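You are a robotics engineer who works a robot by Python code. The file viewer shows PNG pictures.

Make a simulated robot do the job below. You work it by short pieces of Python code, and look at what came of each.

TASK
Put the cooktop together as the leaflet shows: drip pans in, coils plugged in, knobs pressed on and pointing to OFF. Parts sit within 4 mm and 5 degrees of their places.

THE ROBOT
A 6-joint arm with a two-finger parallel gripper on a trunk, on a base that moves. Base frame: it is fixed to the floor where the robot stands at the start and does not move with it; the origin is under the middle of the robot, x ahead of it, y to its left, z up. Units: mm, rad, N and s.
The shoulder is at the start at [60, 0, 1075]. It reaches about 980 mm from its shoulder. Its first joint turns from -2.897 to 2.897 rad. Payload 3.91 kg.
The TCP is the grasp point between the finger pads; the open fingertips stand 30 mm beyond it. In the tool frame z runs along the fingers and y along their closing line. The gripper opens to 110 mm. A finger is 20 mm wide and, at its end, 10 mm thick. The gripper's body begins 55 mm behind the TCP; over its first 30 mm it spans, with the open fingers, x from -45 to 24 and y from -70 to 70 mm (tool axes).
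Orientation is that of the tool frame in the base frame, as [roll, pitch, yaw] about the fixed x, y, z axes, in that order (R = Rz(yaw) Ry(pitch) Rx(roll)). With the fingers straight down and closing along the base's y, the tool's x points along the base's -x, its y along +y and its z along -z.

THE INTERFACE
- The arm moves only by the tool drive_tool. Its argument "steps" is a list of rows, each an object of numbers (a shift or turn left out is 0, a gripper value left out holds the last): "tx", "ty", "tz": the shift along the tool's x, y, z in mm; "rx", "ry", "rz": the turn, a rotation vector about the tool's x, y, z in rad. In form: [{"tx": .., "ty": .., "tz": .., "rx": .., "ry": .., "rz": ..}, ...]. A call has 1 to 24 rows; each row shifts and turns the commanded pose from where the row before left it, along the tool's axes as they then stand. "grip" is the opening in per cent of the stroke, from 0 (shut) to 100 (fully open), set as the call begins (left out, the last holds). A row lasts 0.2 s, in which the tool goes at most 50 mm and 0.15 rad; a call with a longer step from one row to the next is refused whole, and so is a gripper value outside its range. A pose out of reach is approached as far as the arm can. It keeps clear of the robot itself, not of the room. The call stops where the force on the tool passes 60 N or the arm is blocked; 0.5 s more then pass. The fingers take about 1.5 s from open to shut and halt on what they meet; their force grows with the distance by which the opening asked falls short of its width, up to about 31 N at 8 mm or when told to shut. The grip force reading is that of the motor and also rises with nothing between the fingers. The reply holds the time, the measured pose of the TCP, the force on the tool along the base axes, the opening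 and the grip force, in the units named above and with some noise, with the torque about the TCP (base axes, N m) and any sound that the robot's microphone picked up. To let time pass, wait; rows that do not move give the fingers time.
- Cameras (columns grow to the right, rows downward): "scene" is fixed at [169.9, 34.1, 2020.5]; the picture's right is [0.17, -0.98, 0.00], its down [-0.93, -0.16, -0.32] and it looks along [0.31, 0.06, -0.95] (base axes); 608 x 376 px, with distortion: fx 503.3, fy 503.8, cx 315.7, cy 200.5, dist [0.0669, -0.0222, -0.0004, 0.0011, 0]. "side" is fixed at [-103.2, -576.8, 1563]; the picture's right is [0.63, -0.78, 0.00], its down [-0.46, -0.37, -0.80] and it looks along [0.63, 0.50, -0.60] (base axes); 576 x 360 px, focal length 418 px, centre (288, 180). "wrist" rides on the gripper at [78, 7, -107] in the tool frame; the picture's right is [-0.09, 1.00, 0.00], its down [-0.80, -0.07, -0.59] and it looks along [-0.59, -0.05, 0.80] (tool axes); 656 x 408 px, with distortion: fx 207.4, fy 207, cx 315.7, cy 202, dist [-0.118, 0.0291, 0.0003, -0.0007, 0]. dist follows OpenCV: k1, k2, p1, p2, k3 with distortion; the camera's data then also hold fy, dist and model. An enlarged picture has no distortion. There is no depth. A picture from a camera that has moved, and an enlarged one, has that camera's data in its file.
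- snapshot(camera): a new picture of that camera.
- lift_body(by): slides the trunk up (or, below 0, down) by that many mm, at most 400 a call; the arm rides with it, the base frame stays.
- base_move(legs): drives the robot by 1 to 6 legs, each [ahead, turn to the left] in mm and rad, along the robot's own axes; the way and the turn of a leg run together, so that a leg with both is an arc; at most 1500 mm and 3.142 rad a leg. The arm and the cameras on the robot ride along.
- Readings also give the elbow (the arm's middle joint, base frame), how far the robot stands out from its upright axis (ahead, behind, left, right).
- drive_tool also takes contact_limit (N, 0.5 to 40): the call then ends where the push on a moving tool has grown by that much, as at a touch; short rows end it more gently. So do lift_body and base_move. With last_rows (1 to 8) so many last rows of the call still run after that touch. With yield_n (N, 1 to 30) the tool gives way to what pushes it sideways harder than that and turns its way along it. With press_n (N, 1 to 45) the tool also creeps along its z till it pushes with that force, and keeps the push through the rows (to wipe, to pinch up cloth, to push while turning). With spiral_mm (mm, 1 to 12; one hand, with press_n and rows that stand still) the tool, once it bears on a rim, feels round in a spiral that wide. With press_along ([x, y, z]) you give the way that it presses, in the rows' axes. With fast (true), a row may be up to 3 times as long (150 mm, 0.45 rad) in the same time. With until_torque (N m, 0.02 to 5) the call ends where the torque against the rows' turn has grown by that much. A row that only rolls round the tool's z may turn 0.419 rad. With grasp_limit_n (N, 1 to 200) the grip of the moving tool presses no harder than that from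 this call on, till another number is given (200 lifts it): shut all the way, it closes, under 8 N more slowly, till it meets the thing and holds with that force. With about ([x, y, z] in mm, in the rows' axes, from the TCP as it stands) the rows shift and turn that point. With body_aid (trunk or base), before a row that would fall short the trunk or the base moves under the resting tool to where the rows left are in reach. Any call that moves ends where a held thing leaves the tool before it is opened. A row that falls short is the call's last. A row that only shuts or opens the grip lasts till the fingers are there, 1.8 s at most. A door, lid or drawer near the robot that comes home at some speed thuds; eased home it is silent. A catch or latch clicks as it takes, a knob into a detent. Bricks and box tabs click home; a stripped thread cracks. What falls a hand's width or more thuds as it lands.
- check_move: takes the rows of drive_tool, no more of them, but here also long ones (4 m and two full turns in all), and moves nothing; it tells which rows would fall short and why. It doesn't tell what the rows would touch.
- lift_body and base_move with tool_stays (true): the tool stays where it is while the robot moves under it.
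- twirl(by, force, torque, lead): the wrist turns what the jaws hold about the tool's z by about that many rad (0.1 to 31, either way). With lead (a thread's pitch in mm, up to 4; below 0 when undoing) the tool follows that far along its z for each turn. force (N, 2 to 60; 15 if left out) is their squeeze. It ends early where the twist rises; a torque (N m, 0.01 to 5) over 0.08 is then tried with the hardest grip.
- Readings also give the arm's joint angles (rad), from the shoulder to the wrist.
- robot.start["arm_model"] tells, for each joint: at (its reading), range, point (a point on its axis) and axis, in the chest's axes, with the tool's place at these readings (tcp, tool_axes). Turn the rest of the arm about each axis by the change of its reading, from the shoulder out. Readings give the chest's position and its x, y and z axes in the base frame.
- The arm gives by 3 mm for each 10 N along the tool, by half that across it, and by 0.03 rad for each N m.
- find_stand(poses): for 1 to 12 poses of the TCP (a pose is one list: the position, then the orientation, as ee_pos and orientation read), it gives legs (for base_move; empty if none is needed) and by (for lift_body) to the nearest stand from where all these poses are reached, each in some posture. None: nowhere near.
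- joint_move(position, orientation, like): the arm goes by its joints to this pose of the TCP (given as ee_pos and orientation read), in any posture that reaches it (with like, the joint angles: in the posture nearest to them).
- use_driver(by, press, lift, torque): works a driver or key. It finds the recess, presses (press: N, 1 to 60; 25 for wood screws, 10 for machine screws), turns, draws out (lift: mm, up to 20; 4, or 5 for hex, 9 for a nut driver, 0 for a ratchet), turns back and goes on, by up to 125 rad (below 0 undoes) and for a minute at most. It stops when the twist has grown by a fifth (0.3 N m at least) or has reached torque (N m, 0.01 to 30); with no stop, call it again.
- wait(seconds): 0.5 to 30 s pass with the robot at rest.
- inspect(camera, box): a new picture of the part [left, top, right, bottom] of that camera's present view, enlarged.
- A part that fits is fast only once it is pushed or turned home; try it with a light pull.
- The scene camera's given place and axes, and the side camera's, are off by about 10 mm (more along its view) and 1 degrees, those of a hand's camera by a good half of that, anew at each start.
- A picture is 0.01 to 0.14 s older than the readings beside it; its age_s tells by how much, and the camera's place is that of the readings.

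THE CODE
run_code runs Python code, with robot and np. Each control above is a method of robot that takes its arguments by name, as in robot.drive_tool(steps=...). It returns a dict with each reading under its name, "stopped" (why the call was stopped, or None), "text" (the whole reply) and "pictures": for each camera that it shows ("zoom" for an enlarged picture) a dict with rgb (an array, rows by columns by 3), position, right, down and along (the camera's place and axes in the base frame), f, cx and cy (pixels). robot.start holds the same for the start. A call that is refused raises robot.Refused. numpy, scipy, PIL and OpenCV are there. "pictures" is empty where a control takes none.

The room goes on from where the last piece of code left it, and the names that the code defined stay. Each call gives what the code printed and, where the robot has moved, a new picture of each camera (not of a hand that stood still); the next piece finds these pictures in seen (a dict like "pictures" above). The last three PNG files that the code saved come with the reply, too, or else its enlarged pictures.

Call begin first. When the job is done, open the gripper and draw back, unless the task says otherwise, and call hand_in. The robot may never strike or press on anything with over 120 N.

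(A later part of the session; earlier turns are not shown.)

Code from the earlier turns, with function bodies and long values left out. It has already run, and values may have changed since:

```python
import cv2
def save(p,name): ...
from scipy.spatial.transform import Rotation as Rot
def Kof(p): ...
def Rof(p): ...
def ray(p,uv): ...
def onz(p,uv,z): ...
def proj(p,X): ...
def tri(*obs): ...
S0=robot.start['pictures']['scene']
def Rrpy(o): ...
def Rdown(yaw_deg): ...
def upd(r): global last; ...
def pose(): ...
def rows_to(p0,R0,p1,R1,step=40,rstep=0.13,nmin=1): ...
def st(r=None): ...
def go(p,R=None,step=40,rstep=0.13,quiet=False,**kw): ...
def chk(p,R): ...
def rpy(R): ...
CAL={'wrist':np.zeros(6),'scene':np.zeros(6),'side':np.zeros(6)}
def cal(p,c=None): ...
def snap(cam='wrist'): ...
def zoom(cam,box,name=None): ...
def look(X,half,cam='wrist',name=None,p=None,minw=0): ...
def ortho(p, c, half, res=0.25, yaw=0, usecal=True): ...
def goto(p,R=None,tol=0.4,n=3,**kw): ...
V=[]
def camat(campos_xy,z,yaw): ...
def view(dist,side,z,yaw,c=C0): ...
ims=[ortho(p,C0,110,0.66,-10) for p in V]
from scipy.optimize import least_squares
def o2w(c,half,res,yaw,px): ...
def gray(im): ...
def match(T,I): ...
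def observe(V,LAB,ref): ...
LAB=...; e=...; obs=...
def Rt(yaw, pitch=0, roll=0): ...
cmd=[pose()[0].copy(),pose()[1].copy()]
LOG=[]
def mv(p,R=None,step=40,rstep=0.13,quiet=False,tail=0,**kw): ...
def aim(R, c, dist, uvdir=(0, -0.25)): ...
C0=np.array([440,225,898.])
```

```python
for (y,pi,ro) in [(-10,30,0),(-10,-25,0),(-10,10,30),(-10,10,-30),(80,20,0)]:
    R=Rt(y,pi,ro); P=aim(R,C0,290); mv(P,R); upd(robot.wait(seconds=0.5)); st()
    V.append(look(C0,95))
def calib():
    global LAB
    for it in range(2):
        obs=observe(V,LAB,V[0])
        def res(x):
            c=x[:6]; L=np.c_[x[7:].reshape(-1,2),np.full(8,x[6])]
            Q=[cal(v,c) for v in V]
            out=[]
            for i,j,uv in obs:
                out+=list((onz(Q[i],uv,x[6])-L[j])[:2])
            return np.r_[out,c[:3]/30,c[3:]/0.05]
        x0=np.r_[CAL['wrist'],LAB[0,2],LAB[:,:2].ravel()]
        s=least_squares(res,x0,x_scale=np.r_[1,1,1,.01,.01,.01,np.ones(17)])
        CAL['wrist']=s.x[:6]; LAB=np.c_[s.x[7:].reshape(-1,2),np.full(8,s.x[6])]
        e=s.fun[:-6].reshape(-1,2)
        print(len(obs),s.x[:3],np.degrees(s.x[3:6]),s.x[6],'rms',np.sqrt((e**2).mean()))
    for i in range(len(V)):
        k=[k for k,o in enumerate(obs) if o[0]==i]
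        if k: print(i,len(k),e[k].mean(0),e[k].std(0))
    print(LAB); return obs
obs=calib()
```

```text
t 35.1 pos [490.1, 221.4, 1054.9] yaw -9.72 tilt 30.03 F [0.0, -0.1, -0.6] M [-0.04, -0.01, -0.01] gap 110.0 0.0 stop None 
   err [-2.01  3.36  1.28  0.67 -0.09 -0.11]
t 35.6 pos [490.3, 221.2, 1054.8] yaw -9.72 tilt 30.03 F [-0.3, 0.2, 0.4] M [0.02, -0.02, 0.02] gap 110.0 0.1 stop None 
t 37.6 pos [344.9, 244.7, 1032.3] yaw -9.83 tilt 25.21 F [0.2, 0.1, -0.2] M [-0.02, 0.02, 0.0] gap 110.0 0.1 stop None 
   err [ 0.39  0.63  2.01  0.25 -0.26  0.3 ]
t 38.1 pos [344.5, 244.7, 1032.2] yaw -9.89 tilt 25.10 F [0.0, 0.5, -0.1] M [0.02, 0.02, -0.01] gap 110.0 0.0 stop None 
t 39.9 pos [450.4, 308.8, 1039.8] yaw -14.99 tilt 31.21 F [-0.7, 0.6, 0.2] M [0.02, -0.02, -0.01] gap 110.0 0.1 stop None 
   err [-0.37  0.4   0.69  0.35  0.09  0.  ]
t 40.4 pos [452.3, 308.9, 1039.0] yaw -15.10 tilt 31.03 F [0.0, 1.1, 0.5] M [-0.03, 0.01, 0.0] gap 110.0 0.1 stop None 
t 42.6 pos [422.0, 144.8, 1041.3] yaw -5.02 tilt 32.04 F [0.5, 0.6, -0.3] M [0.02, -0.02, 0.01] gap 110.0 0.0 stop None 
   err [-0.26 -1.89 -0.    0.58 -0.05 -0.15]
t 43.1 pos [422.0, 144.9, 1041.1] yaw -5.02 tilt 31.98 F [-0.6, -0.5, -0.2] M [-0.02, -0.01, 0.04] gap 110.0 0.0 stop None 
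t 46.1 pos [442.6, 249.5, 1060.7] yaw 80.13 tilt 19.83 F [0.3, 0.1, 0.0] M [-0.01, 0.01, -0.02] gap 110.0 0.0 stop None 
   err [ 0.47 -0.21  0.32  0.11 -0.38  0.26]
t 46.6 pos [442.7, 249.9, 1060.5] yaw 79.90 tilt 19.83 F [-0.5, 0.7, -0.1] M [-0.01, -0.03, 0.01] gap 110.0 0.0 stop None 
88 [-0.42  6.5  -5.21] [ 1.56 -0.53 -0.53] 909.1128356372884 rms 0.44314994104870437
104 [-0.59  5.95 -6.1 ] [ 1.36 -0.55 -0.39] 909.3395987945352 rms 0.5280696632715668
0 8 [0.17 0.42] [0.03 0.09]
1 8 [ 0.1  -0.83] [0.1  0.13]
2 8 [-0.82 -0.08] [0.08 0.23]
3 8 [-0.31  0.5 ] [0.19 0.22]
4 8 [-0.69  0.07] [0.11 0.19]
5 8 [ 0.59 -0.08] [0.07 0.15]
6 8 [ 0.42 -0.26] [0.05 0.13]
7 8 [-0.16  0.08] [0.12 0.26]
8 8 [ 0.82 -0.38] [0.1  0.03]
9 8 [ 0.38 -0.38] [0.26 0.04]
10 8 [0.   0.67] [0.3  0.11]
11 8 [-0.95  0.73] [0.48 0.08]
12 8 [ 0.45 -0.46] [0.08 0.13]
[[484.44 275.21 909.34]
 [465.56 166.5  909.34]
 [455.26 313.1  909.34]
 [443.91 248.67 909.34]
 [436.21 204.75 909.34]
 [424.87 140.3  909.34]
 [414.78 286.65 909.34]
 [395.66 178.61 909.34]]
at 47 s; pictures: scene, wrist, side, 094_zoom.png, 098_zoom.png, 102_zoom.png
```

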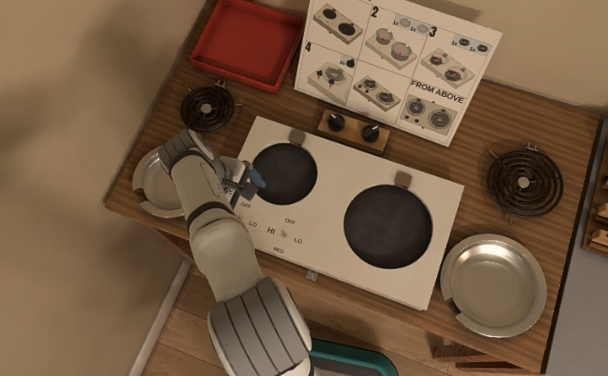

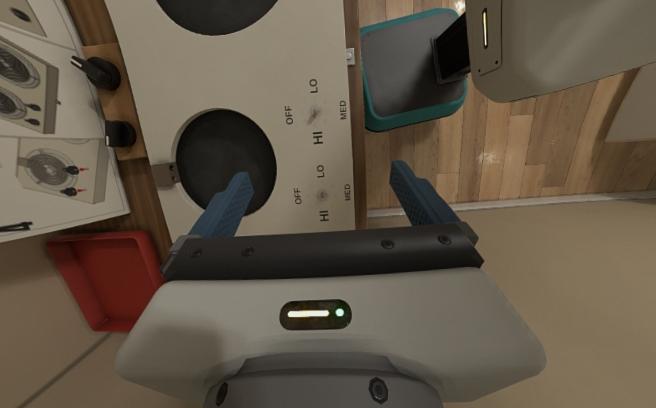

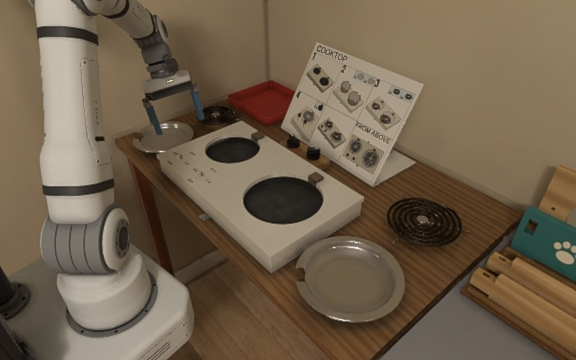

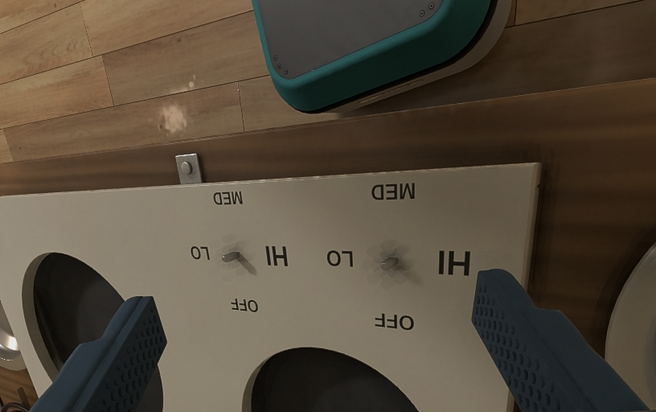

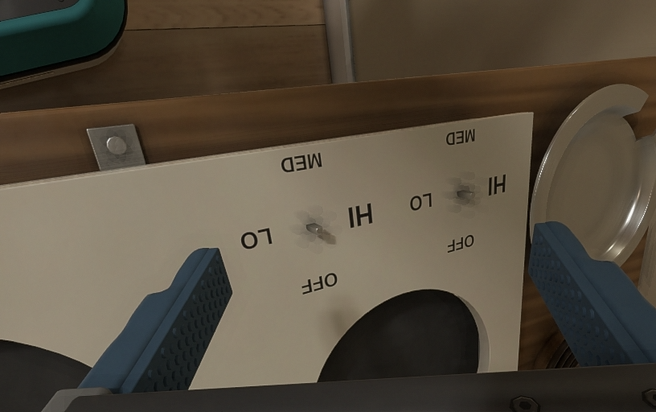

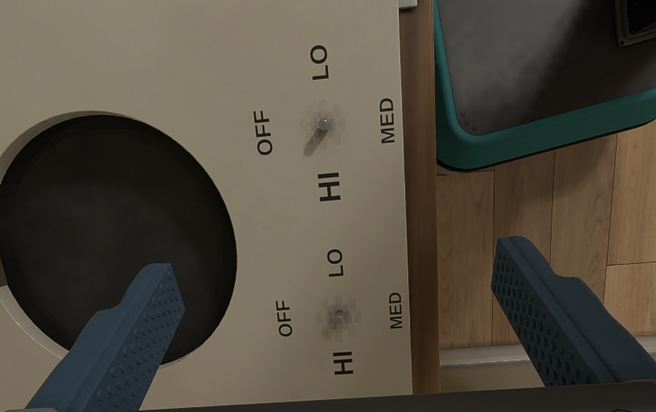

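```python
ZT=909.3
def draw(p,pts,col=(255,0,0),im=None,line=False,r=2):
    im=p['rgb'].copy() if im is None else im
    uv=proj(cal(p),pts)
    if line: cv2.polylines(im,[np.round(uv*16).astype(np.int32)],False,col,1,cv2.LINE_AA,4)
    else:
        for u in uv: cv2.circle(im,tuple(np.round(u*16).astype(int)),r*16,col,1,cv2.LINE_AA,4)
    return im
def t2w(p,pts):
    P,R=p['ee']; return P+np.atleast_2d(pts)@R.T
mv([470,-100,1080],Rdown(-10)); upd(robot.wait(seconds=0.5))
a=zoom('wrist',[205,155,290,215]); b=zoom('wrist',[360,145,445,205])
pts=[[x,y,z] for x in(-10,10) for y in(-55,55) for z in (30,0)]
save(np.hstack([draw(a,t2w(a,pts)),draw(b,t2w(b,pts))]),'a.png')
B1=look([490,-80,ZT],125)
save(B1,'b.png')
```

```text
t 49.6 pos [468.9, -98.8, 1079.4] yaw -10.00 tilt 0.62 F [-0.9, -0.3, -0.6] M [0.01, 0.01, -0.01] gap 110.0 0.0 stop None 
   err [-1.1   1.2  -0.6   0.58 -0.22 -0.  ]
at 50 s; pictures: scene, wrist, side, a.png, b.png
```

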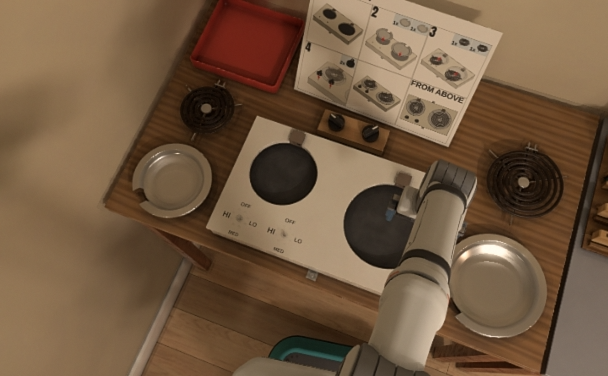

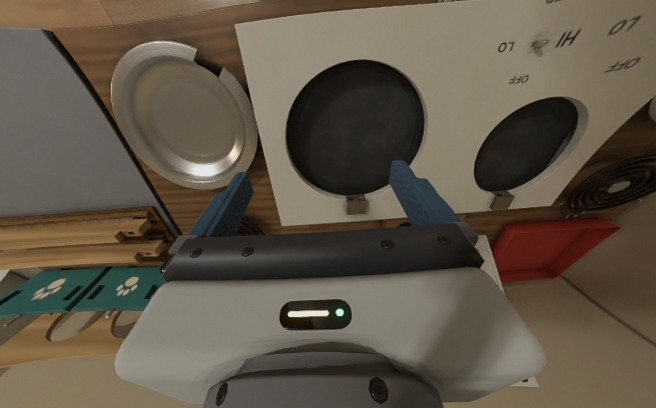

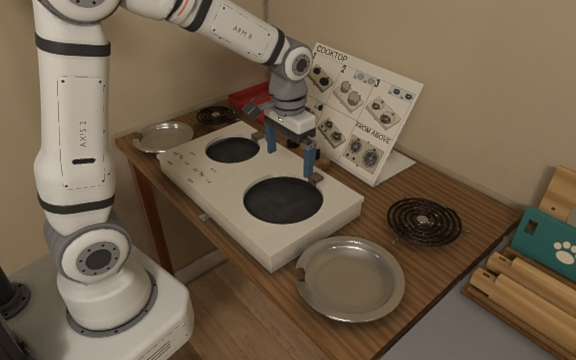

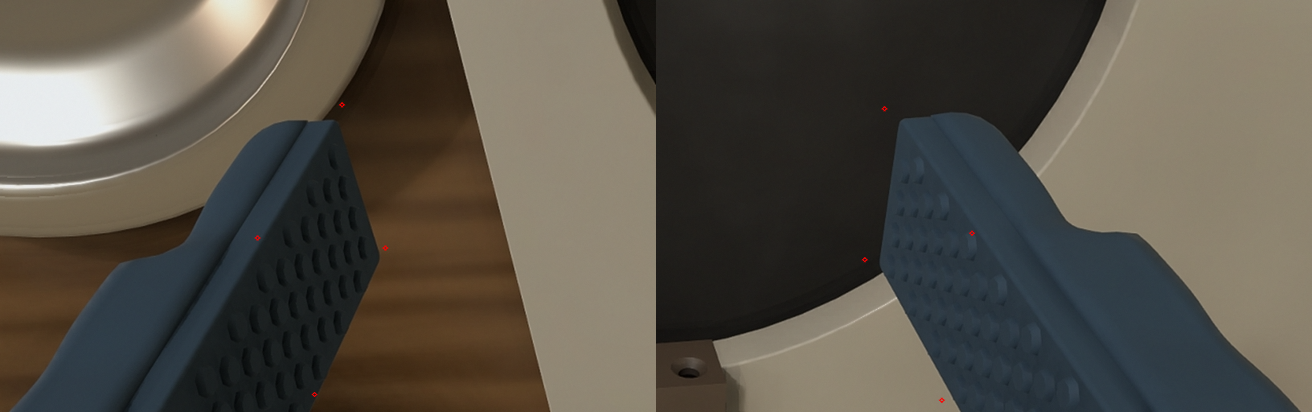

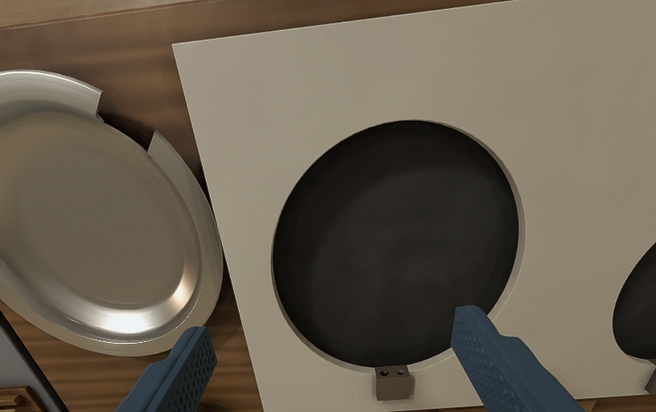

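```python
print(onz(S0,(494,285),885),onz(S0,(172,180),885),onz(S0,(388,226),ZT),onz(S0,(283,173),ZT))
PB=np.array([395,-310,885.]); WB=np.array([490,-75,ZT])
VP=[];VW=[B1]
for dist,side,z,yaw in [(90,0,1060,-10),(100,0,1060,-90),(100,0,1060,70)]:
    P,R=view(dist,side,z,yaw,PB); print(P,chk(P,R))
    mv(P,R); upd(robot.wait(seconds=0.5))
    VP.append(look(PB,125))
    if yaw==70: VW.append(look(WB,115))
save(np.hstack([ortho(p,PB,140,0.6) for p in VP]),'a.png')
save(VP[0],'b.png');save(VP[2],'c.png')
```

```text
[ 418.63 -325.98  885.  ] [537.05 449.04 885.  ] [505.68 -74.72 909.3 ] [591.92 186.95 909.3 ]
[ 381.97 -314.81 1060.  ] every row is in reach
t 51.7 pos [379.5, -313.0, 1058.8] yaw -9.89 tilt 0.70 F [0.4, 0.1, 0.1] M [-0.02, -0.01, 0.02] gap 110.0 0.1 stop None 
   err [-2.47  1.81 -1.2   0.61 -0.34  0.11]
[ 388. -288. 1060.] every row is in reach
t 54.8 pos [387.5, -287.6, 1058.4] yaw -89.99 tilt 0.40 F [-1.1, -0.6, -0.1] M [0.07, 0.01, -0.02] gap 110.0 0.0 stop None 
   err [-0.5   0.4  -1.6   0.34 -0.21  0.01]
[ 394.05 -333.07 1060.  ] every row is in reach
t 60.0 pos [393.8, -332.3, 1058.4] yaw 69.99 tilt 0.35 F [0.0, 0.6, 0.4] M [-0.03, 0.01, 0.0] gap 110.0 0.0 stop None 
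   err [-0.25  0.77 -1.6   0.33 -0.09 -0.01]
at 60 s; pictures: scene, wrist, side, a.png, b.png, c.png
```

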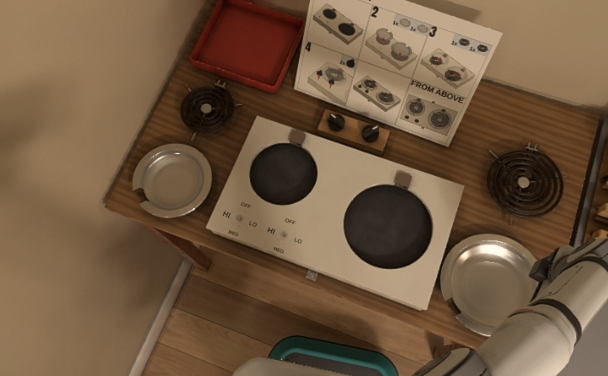

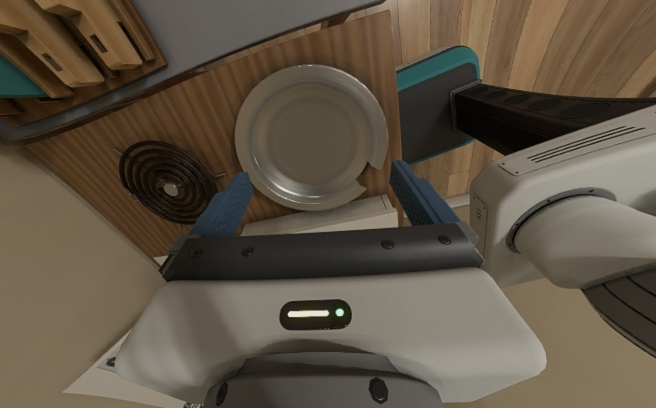

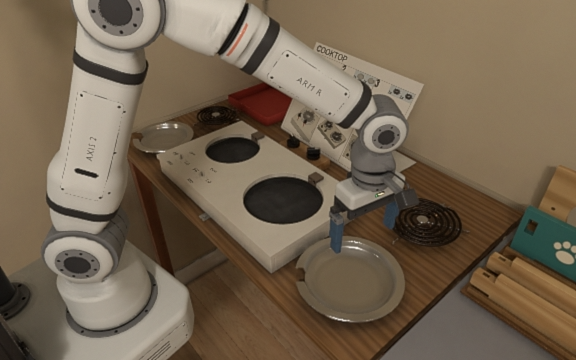

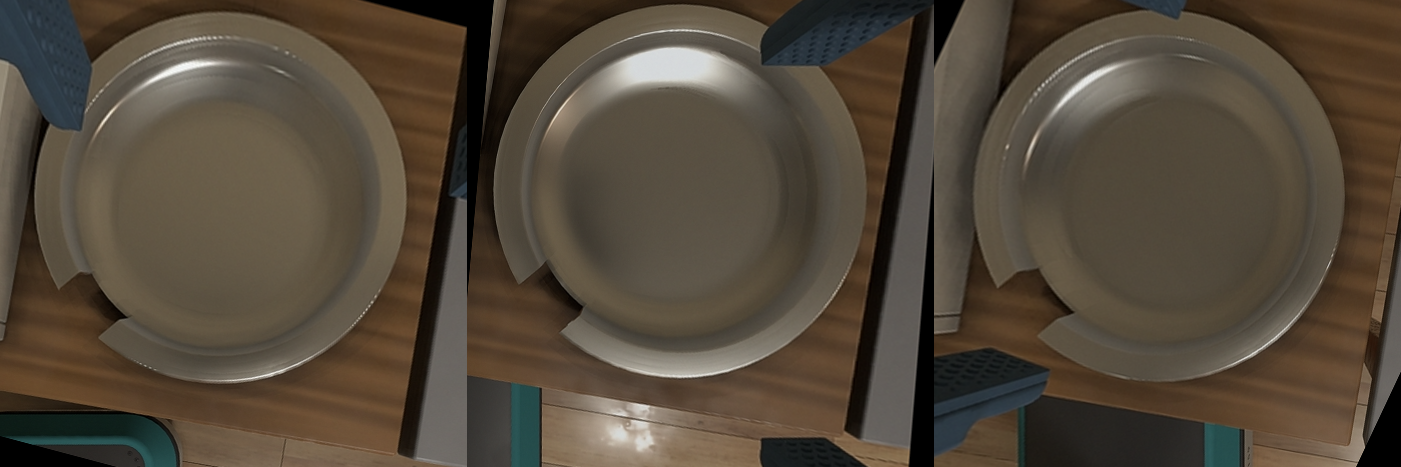

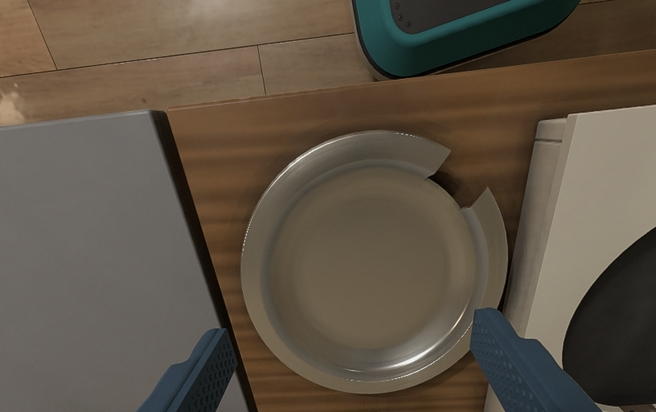

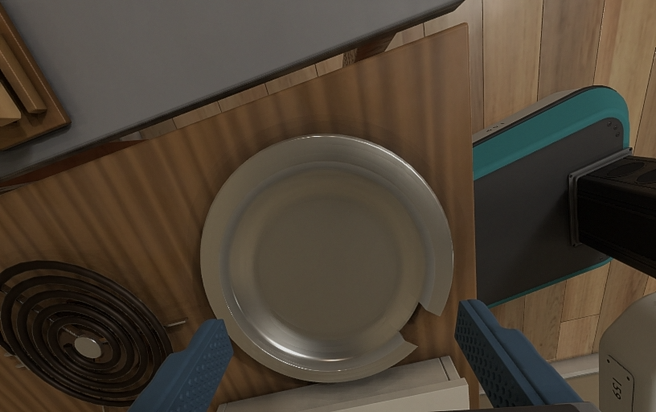

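```python
from scipy.ndimage import map_coordinates, gaussian_filter
def circ(c,r,angs):
    a=np.radians(angs); return np.c_[c[0]+r*np.cos(a),c[1]+r*np.sin(a),np.full(len(a),c[2])]
def edgepts(p,c,r,angs,w,chan=None):
    q=cal(p); im=p['rgb'].astype(float)
    im=np.dstack([gaussian_filter(im[...,k],0.7) for k in range(3)])
    ds=np.arange(-w,w+.01,0.15); out=[];H,W=im.shape[:2]
    for a in angs:
        P=np.array(c)+np.outer(r+ds,[np.cos(np.radians(a)),np.sin(np.radians(a)),0]); uv=proj(q,P)
        if uv.min()<1 or uv[:,0].max()>W-2 or uv[:,1].max()>H-2: continue
        v=np.array([map_coordinates(im[...,k],uv.T[::-1],order=1) for k in range(3)])
        if (v[2]>v[0]+4).any(): continue
        if chan is not None: v=chan(v)[None]
        g=np.sqrt((np.gradient(gaussian_filter(v,(0,1.5)),axis=1)**2).sum(0)); k=g.argmax()
        if 1<k<len(ds)-2: out.append(uv[k])
    return out
def fitcirc(views,c,r,ws=(8,4,2),angs=np.arange(0,360,3),fixz=False,fixr=False,chan=None):
    c=np.array(c,float)
    for w in ws:
        E=[]
        for p in views:
            q=cal(p); E+=[ray(q,uv) for uv in edgepts(p,c,r,angs,w,chan)]
        O=np.array([e[0] for e in E]);D=np.array([e[1] for e in E])
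        def f(x):
            z=c[2] if fixz else x[2]; rr=r if fixr else x[3]
            P=O+D*((z-O[:,2])/D[:,2])[:,None]; return np.hypot(P[:,0]-x[0],P[:,1]-x[1])-rr
        s=least_squares(f,np.r_[c,r],loss='cauchy',f_scale=0.5); 
        c=np.array([s.x[0],s.x[1],c[2] if fixz else s.x[2]]); r=r if fixr else s.x[3]
    print('circle',c,round(r,2),'n',len(E),'mad',round(np.median(abs(s.fun)),2)); return c,r
sat=lambda v:(v[0]-v[2])/(v.sum(0)+10)*300
cPB,rPB=fitcirc(VP,[417,-306,885],112,chan=sat)
cPB,rPB=fitcirc(VP,cPB,rPB,ws=(2,1.5))
n1=tri((cal(VP[0]),(450,149)),(cal(VP[2]),(439,316)));n2=tri((cal(VP[0]),(488,187)),(cal(VP[2]),(417,346)));print(n1,n2)
print('notch low',tri((cal(VP[0]),(427,178)),(cal(VP[2]),(419,303))))
print('table corner',tri((cal(VP[0]),(167,109)),(cal(VP[2]),(468,22))))
cWB,rWB=fitcirc([B1],[505,-62,ZT],97,fixz=True)
save(np.hstack([draw(p,circ(cPB,rPB,np.arange(0,361,3)),line=True) for p in VP[:2]]),'a.png')
save(ortho(B1,[500,-65,ZT],150,0.4,-10),'b.png')
```

```text
circle [ 421.01 -301.19  873.86] 116.66 n 340 mad 0.55
circle [ 420.64 -301.51  874.29] 115.57 n 342 mad 0.45
(array([ 332.81, -227.06,  876.57]), [0.5, 0.5]) (array([ 363.22, -202.1 ,  876.47]), [0.5, 0.5])
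notch low (array([ 346.92, -244.1 ,  868.98]), [0.4, 0.4])
table corner (array([ 256.69, -419.82,  851.05]), [0.8, 0.8])
circle [501.44 -57.37 909.3 ] 95.1 n 110 mad 0.73
at 60 s; pictures: a.png, b.png
```

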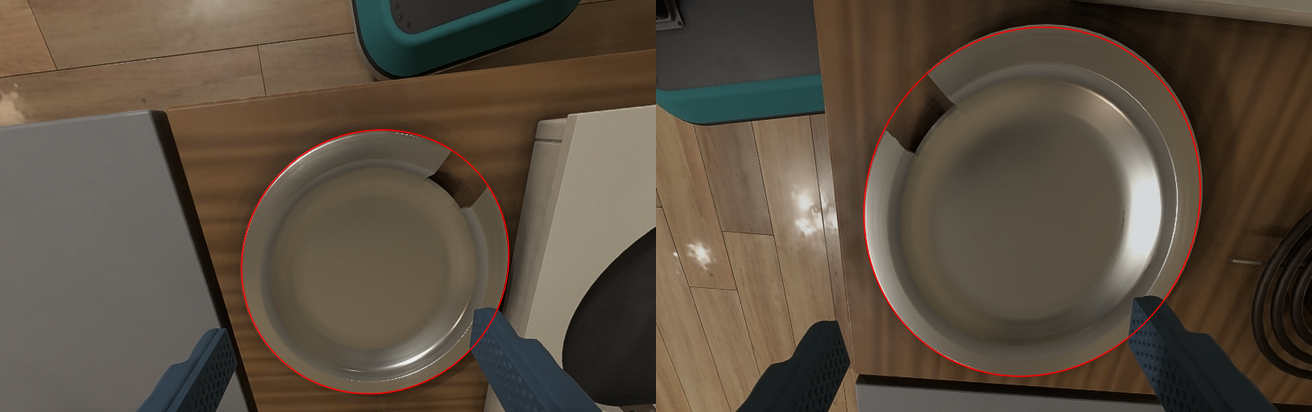

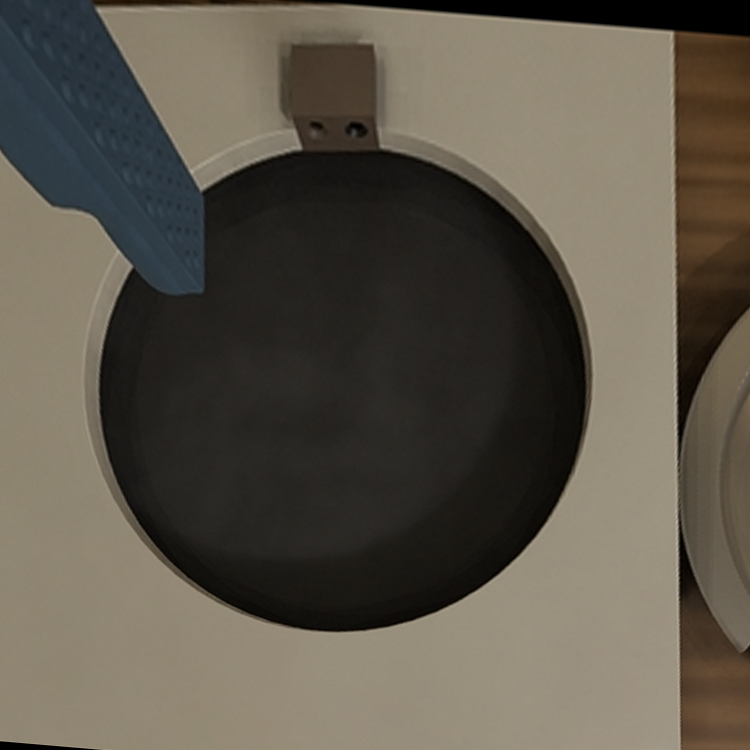

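```python
NB=np.array([352,-222,872.])
R=Rt(40,0,0); P=aim(R,NB,235,(0,-0.1)); print(P,chk(P,R))
P[2]=max(P[2],975)
mv([P[0],P[1],1040],R); mv(P,R); upd(robot.wait(seconds=0.5))
N1=look(NB,35,name='a.png')
zoom('side',[285,250,335,295],'b.png')
R=Rt(110,0,0); P=aim(R,NB,235,(0,-0.1)); P[2]=max(P[2],975); print(P,chk(P,R))
mv(P,R); upd(robot.wait(seconds=0.5))
N2=look(NB,35,name='c.png')
```

```text
[ 317.94 -246.53  966.88] every row is in reach
t 62.1 pos [318.3, -246.9, 1038.1] yaw 40.03 tilt 0.27 F [-0.2, 0.3, -0.6] M [-0.01, -0.03, -0.01] gap 110.0 0.1 stop None 
   err [ 0.36 -0.37 -1.9   0.03 -0.27  0.03]
t 62.9 pos [317.3, -243.7, 972.1] yaw 40.20 tilt 0.19 F [-0.1, 0.0, 0.7] M [0.02, 0.01, 0.03] gap 110.0 0.0 stop None 
   err [-0.64  2.83 -2.9   0.18 -0.07  0.2 ]
[ 363.4 -262.4  975. ] every row is in reach
t 65.7 pos [364.4, -262.9, 973.4] yaw 110.21 tilt 0.35 F [-0.1, -0.3, 1.2] M [-0.03, 0.02, 0.01] gap 110.0 0.0 stop None 
   err [ 1.   -0.5  -1.6   0.33  0.09  0.21]
at 66 s; pictures: scene, wrist, side, a.png, b.png, c.png
```

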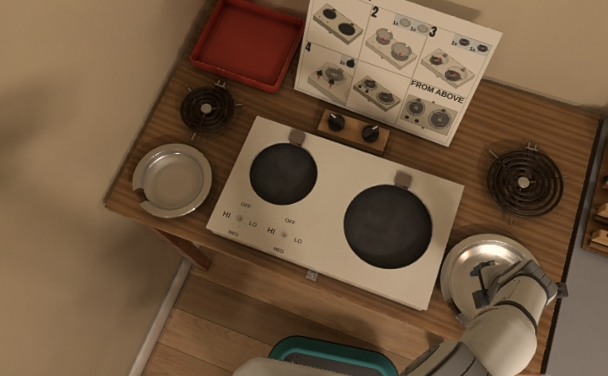

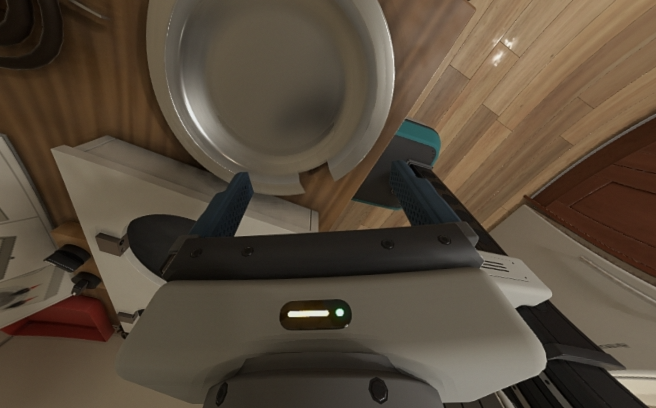

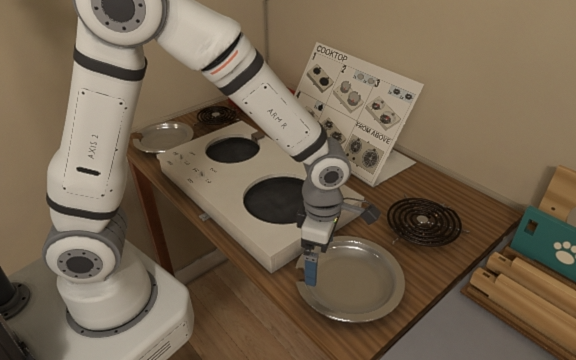

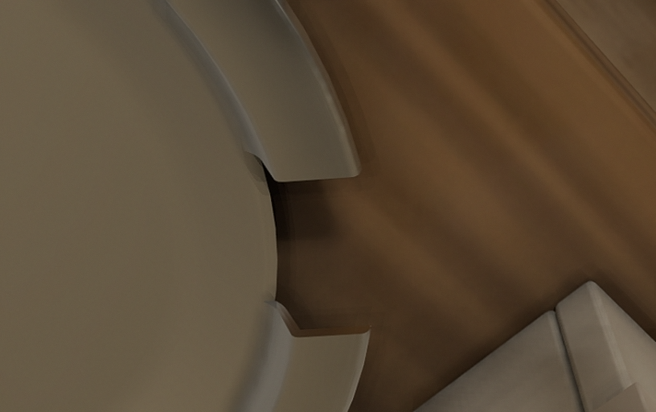

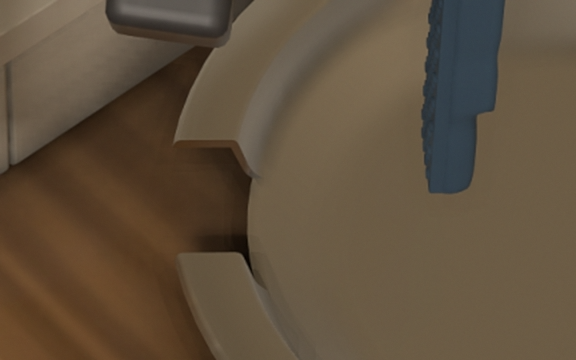

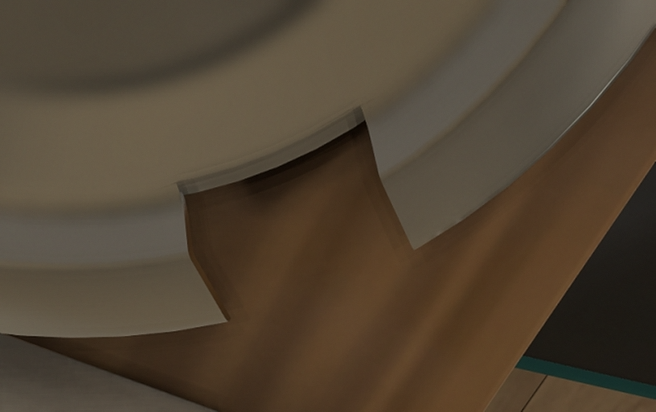

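```python
for a,b in [((370,333),(229,321)),((360,176),(414,250)),((294,336),(189,254)),((277,181),(381,182)),((277,303),(185,195)),((260,160),(366,120))]:
    X,e=tri((cal(N1),a),(cal(N2),b)); d=X-cPB; print(X,e,'r %.1f ang %.1f'%(np.hypot(*d[:2]),np.degrees(np.arctan2(d[1],d[0]))))
mv([380,-240,1020])
SB=np.array([605,-69,918.])
VS=[]
for yaw,pit in [(-10,-10),(25,0),(-45,0)]:
    R=Rt(yaw,pit,0); P=aim(R,SB,225,(0,-0.05)); print(P,chk(P,R))
    mv(P,R); upd(robot.wait(seconds=0.5))
    VS.append(look(SB,25))
for i,n in enumerate('abc'): save(VS[i],n+'.png')
```

```text
[ 363.47 -201.51  879.22] [0.6, 0.6] r 115.2 ang 119.8
[ 334.37 -225.65  879.24] [0.5, 0.5] r 114.9 ang 138.7
[ 373.83 -214.35  879.46] [0.3, 0.3] r 98.9 ang 118.2
[ 344.42 -238.5   880.84] [0.0, 0.0] r 98.9 ang 140.4
[ 376.71 -217.79  864.83] [0.7, 0.7] r 94.5 ang 117.7
[ 348.25 -241.64  866.27] [1.2, 1.2] r 93.9 ang 140.4
t 67.0 pos [381.6, -238.2, 1019.2] yaw 109.98 tilt 0.29 F [-0.4, 0.7, -0.3] M [-0.01, -0.02, -0.03] gap 110.0 0.0 stop None 
   err [ 1.6   1.8  -0.8   0.28  0.07 -0.02]
[547.06 -55.23 989.08] every row is in reach
t 71.1 pos [548.0, -54.8, 986.4] yaw -10.12 tilt 10.14 F [1.0, 0.9, 0.6] M [-0.01, 0.02, 0.03] gap 110.0 0.0 stop None 
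   err [ 0.94  0.43 -2.68  0.23 -0.18 -0.07]
[561.65 -85.35 998.32] every row is in reach
t 72.9 pos [563.4, -85.4, 996.5] yaw 25.07 tilt 0.25 F [1.2, 0.8, 0.1] M [0.01, 0.05, 0.0] gap 110.0 0.1 stop None 
   err [ 1.75 -0.05 -1.82  0.18 -0.17  0.07]
[574.81 -33.85 998.32] every row is in reach
t 75.8 pos [575.1, -31.2, 997.3] yaw -44.90 tilt 0.21 F [0.3, 0.1, -0.3] M [-0.02, -0.02, 0.02] gap 110.0 0.0 stop None 
   err [ 0.29  2.65 -1.02  0.11 -0.19  0.1 ]
at 76 s; pictures: scene, wrist, side, a.png, b.png, c.png
```

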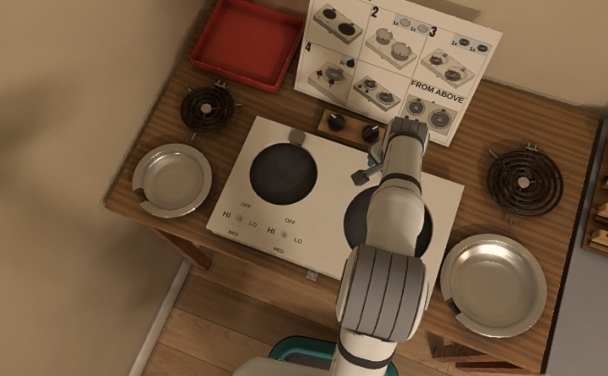

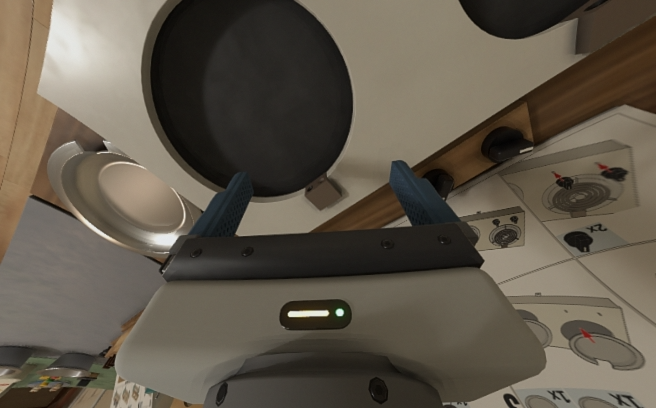

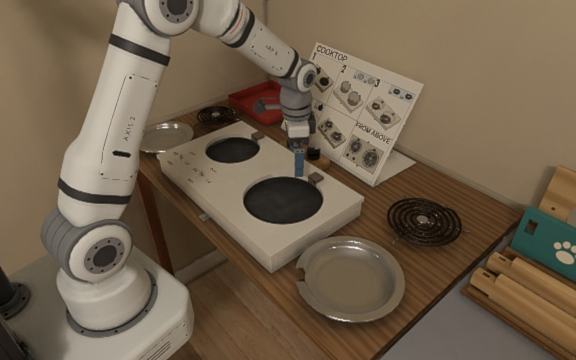

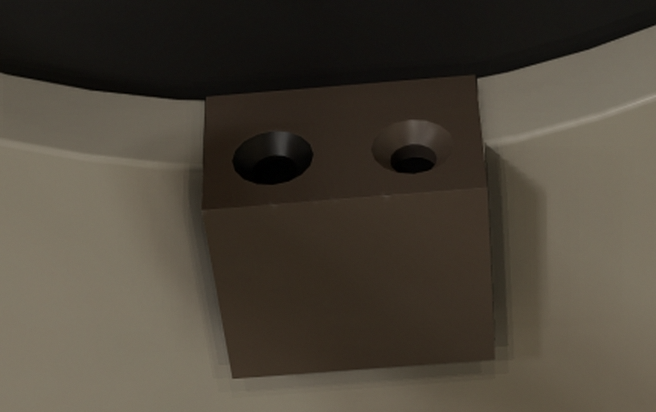

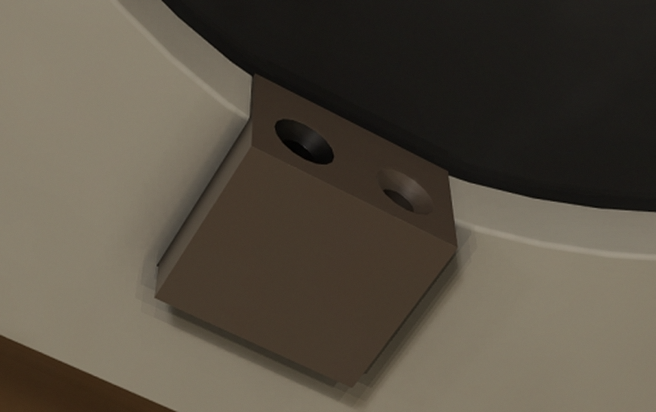

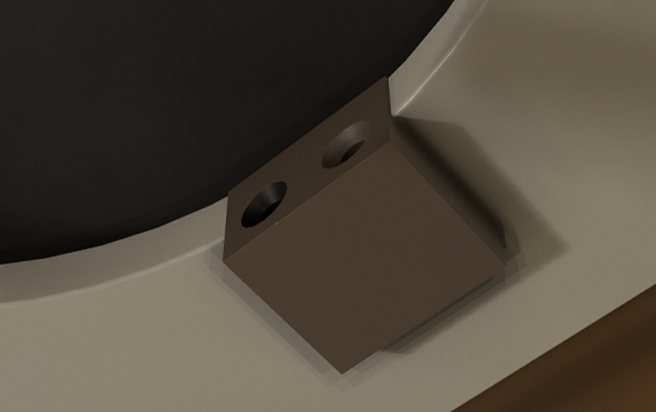

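```python
EX=np.array([np.cos(np.radians(-10)),np.sin(np.radians(-10)),0]);EY=np.array([-EX[1],EX[0],0]);EZ=np.array([0,0,1.])
def ck(X): return np.array([X@EX,X@EY,X[2]])
def kc(u): return u[0]*EX+u[1]*EY+u[2]*EZ
pts={'top front R':[(202,210),(251,148),(223,262)],'top front L':[(486,187),(457,248),(391,141)],'top back R':[(232,378),(155,296),(342,374)],'top back L':[(495,359),(353,386),(504,270)],
'low R':[(206,97),(254,74),(229,192)],'low L':[(476,75),(449,171),(387,75)],'hole R':[(273,157),(304,141),(264,204)],'hole L':[(412,146),(404,190),(346,144)]}
for k,v in pts.items():
    X,e=tri(*[(cal(p),u) for p,u in zip(VS,v)]); print(k,X,ck(X),e)
print('well',ck(np.array([501.9,-50.5,ZT])),[ck(l) for l in LAB])
SS=np.array([665,190,918.])
VS2=[]
mv([560,60,1010],Rdown(-45))
for yaw,pit in [(-45,0),(-10,-10),(25,0)]:
    R=Rt(yaw,pit,0); P=aim(R,SS,225,(0,-0.05)); print(P,chk(P,R))
    mv(P,R); upd(robot.wait(seconds=0.5))
    VS2.append(look(SS,25))
for i,n in enumerate('abc'): save(VS2[i],n+'.png')
```

```text
top front R [595.7  -82.08 921.47] [600.9   22.61 921.47] [0.4, 0.6, 0.6]
top front L [600.96 -51.24 921.21] [600.72  53.89 921.21] [0.5, 0.8, 0.8]
top back R [622.58 -86.66 921.07] [628.17  22.76 921.07] [0.5, 0.8, 0.7]
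top back L [627.29 -55.9  921.87] [627.46  53.88 921.87] [0.3, 0.9, 1.1]
low R [595.7  -82.25 901.41] [600.93  22.44 901.41] [0.4, 0.7, 0.7]
low L [600.87 -51.03 901.43] [600.6   54.08 901.43] [0.5, 0.9, 0.8]
hole R [596.88 -74.43 913.4 ] [600.73  30.34 913.4 ] [0.3, 0.7, 0.7]
hole L [599.56 -58.98 913.18] [600.69  46.03 913.18] [0.4, 0.8, 0.8]
well [503.04  37.42 909.3 ] [array([429.29, 355.15, 909.34]), array([429.57, 244.81, 909.34]), array([393.97, 387.4 , 909.34]), array([393.99, 321.97, 909.34]), array([394.03, 277.38, 909.34]), array([394.05, 211.95, 909.34]), array([358.7 , 354.32, 909.34]), array([358.63, 244.61, 909.34])]
t 77.3 pos [561.8, 60.0, 1009.2] yaw -44.95 tilt 0.21 F [0.0, 0.2, 0.7] M [0.01, 0.0, 0.01] gap 110.0 0.1 stop None 
   err [ 1.8   0.   -0.8   0.11 -0.19  0.05]
[634.81 225.15 998.32] every row is in reach
t 78.7 pos [637.4, 226.4, 1000.0] yaw -44.95 tilt 0.11 F [0.2, 0.3, -0.5] M [0.04, 0.02, 0.01] gap 110.0 0.0 stop None 
   err [ 2.59  1.25  1.68  0.11 -0.02  0.05]
[607.06 203.77 989.08] every row is in reach
t 80.5 pos [607.6, 205.7, 991.1] yaw -9.95 tilt 10.09 F [0.1, -0.3, 0.1] M [-0.02, 0.02, -0.01] gap 110.0 0.1 stop None 
   err [ 0.54  1.93  2.02  0.24 -0.13  0.1 ]
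[621.65 173.65 998.32] every row is in reach
t 82.5 pos [623.3, 175.6, 1000.3] yaw 25.01 tilt 0.21 F [0.2, -0.7, 0.9] M [-0.03, 0.0, 0.04] gap 110.0 0.1 stop None 
   err [1.65 1.95 1.98 0.19 0.09 0.01]
at 83 s; pictures: scene, wrist, side, a.png, b.png, c.png
```

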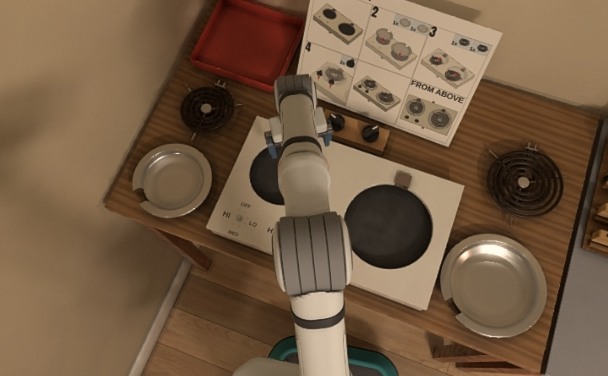

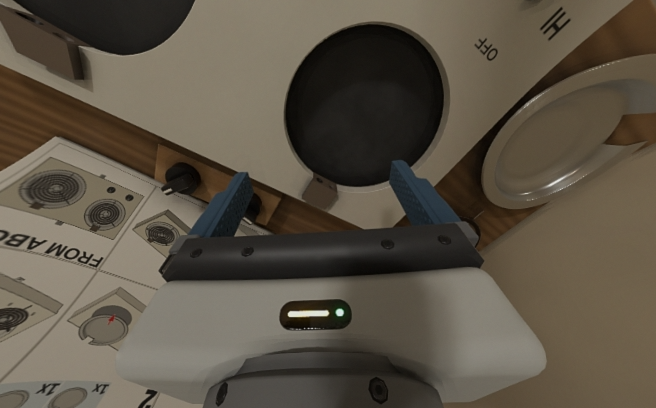

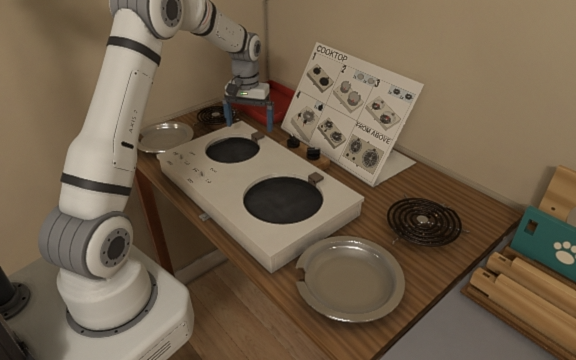

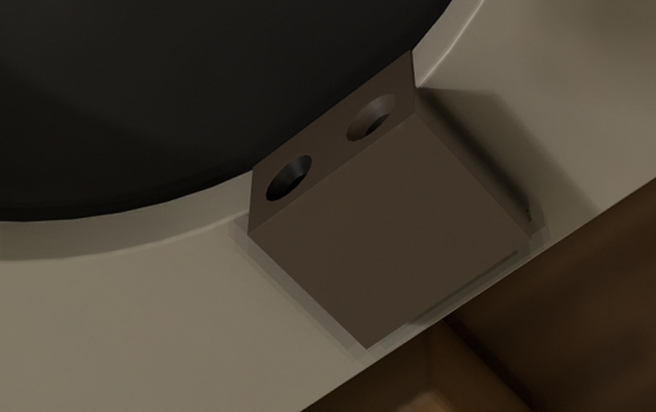

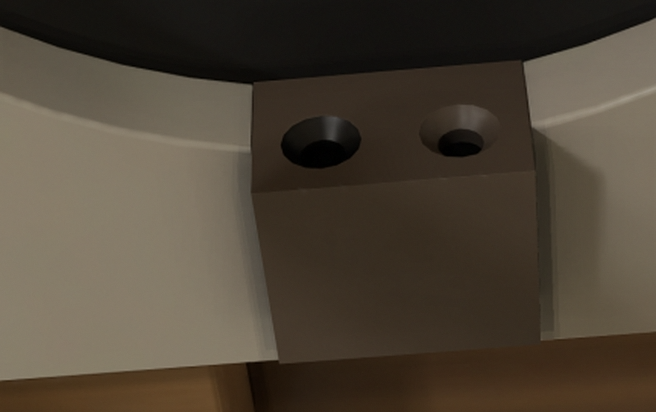

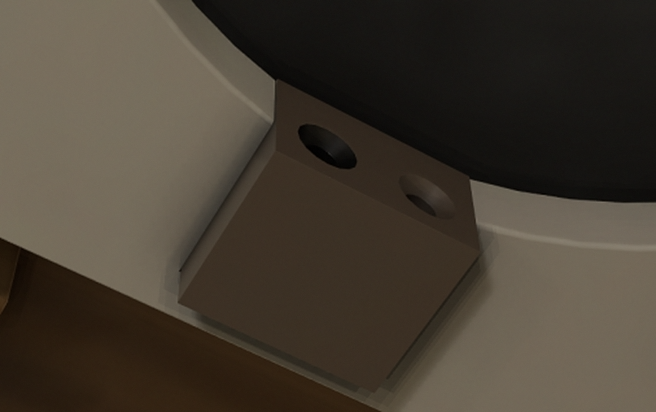

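```python
pts={'top front R':[(248,235),(251,193),(273,151)],'top front L':[(416,116),(535,171),(479,253)],'top back R':[(365,349),(280,363),(178,300)],'top back L':[(528,244),(541,341),(377,389)],
'low R':[(253,167),(253,82),(276,79)],'low L':[(411,50),(523,61),(469,176)],'hole R':[(289,178),(321,141),(327,146)],'hole L':[(371,118),(459,131),(427,196)]}
for k,v in pts.items():
    X,e=tri(*[(cal(p),u) for p,u in zip(VS2,v)]); print(k,X,ck(X),e)
WS=np.array([590,205,ZT])
P,R=view(80,0,1030,-10,WS); mv(P,R); upd(robot.wait(seconds=0.5))
B2=look(WS,100); save(ortho(B2,WS,110,0.3,-10),'a.png')
# touch top between the wells
Pt=kc([500,180,0]); 
mv([Pt[0],Pt[1],970],Rdown(-10),grip=0,tail=3); mv([Pt[0],Pt[1],950]); upd(robot.wait(seconds=0.5)); st()
r=mv([Pt[0],Pt[1],925],step=1.5,contact_limit=3); print(r['text'])
upd(robot.wait(seconds=0.5)); st()
```

```text
top front R [657.48 180.99 918.02] [616.06 292.41 918.02] [0.1, 0.1, 0.2]
top front L [662.67 212.42 918.6 ] [615.72 324.27 918.6 ] [0.5, 0.1, 0.4]
top back R [684.36 176.49 918.31] [643.32 292.65 918.31] [0.1, 0.2, 0.3]
top back L [689.02 207.78 919.13] [642.47 324.27 919.13] [0.9, 0.3, 0.6]
low R [657.3  180.94 897.92] [615.89 292.33 897.92] [0.1, 0.1, 0.2]
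low L [662.6  212.61 898.22] [615.62 324.44 898.22] [0.3, 0.2, 0.5]
hole R [658.53 188.94 910.24] [615.72 300.42 910.24] [0.2, 0.1, 0.3]
hole L [661.17 204.66 910.42] [615.59 316.36 910.42] [0.3, 0.1, 0.4]
t 84.3 pos [587.1, 198.0, 1031.1] yaw -10.18 tilt 0.40 F [-0.1, -0.5, -0.6] M [0.0, 0.02, 0.05] gap 110.0 0.1 stop None 
   err [ 0.29 -0.45  1.1  -0.04 -0.4  -0.18]
t 86.4 pos [525.1, 90.8, 970.3] yaw -10.00 tilt 0.27 F [0.2, 0.6, 0.3] M [-0.02, -0.01, 0.02] gap 0.2 17.4 stop None 
   err [ 1.44  0.36  0.3   0.27  0.01 -0.  ]
t 87.0 pos [525.2, 90.2, 950.6] yaw -10.12 tilt 0.27 F [-0.1, 0.0, 0.6] M [-0.02, 0.0, -0.01] gap 0.2 24.8 stop None 
   err [ 1.54 -0.24  0.6   0.27  0.01 -0.12]
t 87.5 pos [525.4, 90.4, 950.5] yaw -10.00 tilt 0.27 F [0.3, 0.0, 0.0] M [-0.01, -0.01, -0.01] gap 0.2 23.8 stop None 
t 89.8 pos [525.8, 91.4, 940.0] yaw -10.00 tilt 0.27 F [-1.2, -0.2, 0.3] M [0.01, 0.0, 0.0] gap 0.2 23.9 stop stopped in row 9: the force on the tool changed by as much as was asked; the commanded pose now lies on the row's line, as far along as the tool got 
   err [ 2.14  0.96 15.    0.27  0.01 -0.  ]
time_s: 89.8
ee_pos: [525.8, 91.4, 940.0]
orientation: [3.137, -0.001, 2.967]
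force: [-1.2, -0.2, 0.3]
moment: [0.01, 0.0, 0.0]
finger_gap: 0.2
finger_force: 23.9
joint angles: [-0.192, 0.475, 0.0, 2.005, 0.009, 0.661, 0.361]
elbow: [270.9, 41.0, 1412.8]
joints allow a turn about the tool's z of: [2.618, -3.316]
trunk travel left (down, up): [-500.0, 110.0]
robot x, y, heading: [0.7, -1.3, 0.001]
stands out: [578.0, 260.0, 263.0, 263.0]
chest position: [-0.4, -0.5, 1075.0]
chest axes: [[1.0, 0.0, -0.0001], [0.0, 1.0, 0.0], [0.0001, 0.0, 1.0]]
stopped in row 9: the force on the tool changed by as much as was asked; the commanded pose now lies on the row's line, as far along as the tool got
t 90.3 pos [525.8, 91.4, 940.0] yaw -10.00 tilt 0.27 F [-0.8, 0.0, 1.2] M [-0.01, 0.02, 0.0] gap 0.2 24.7 stop None
at 90 s; pictures: scene, wrist, side, a.png
```

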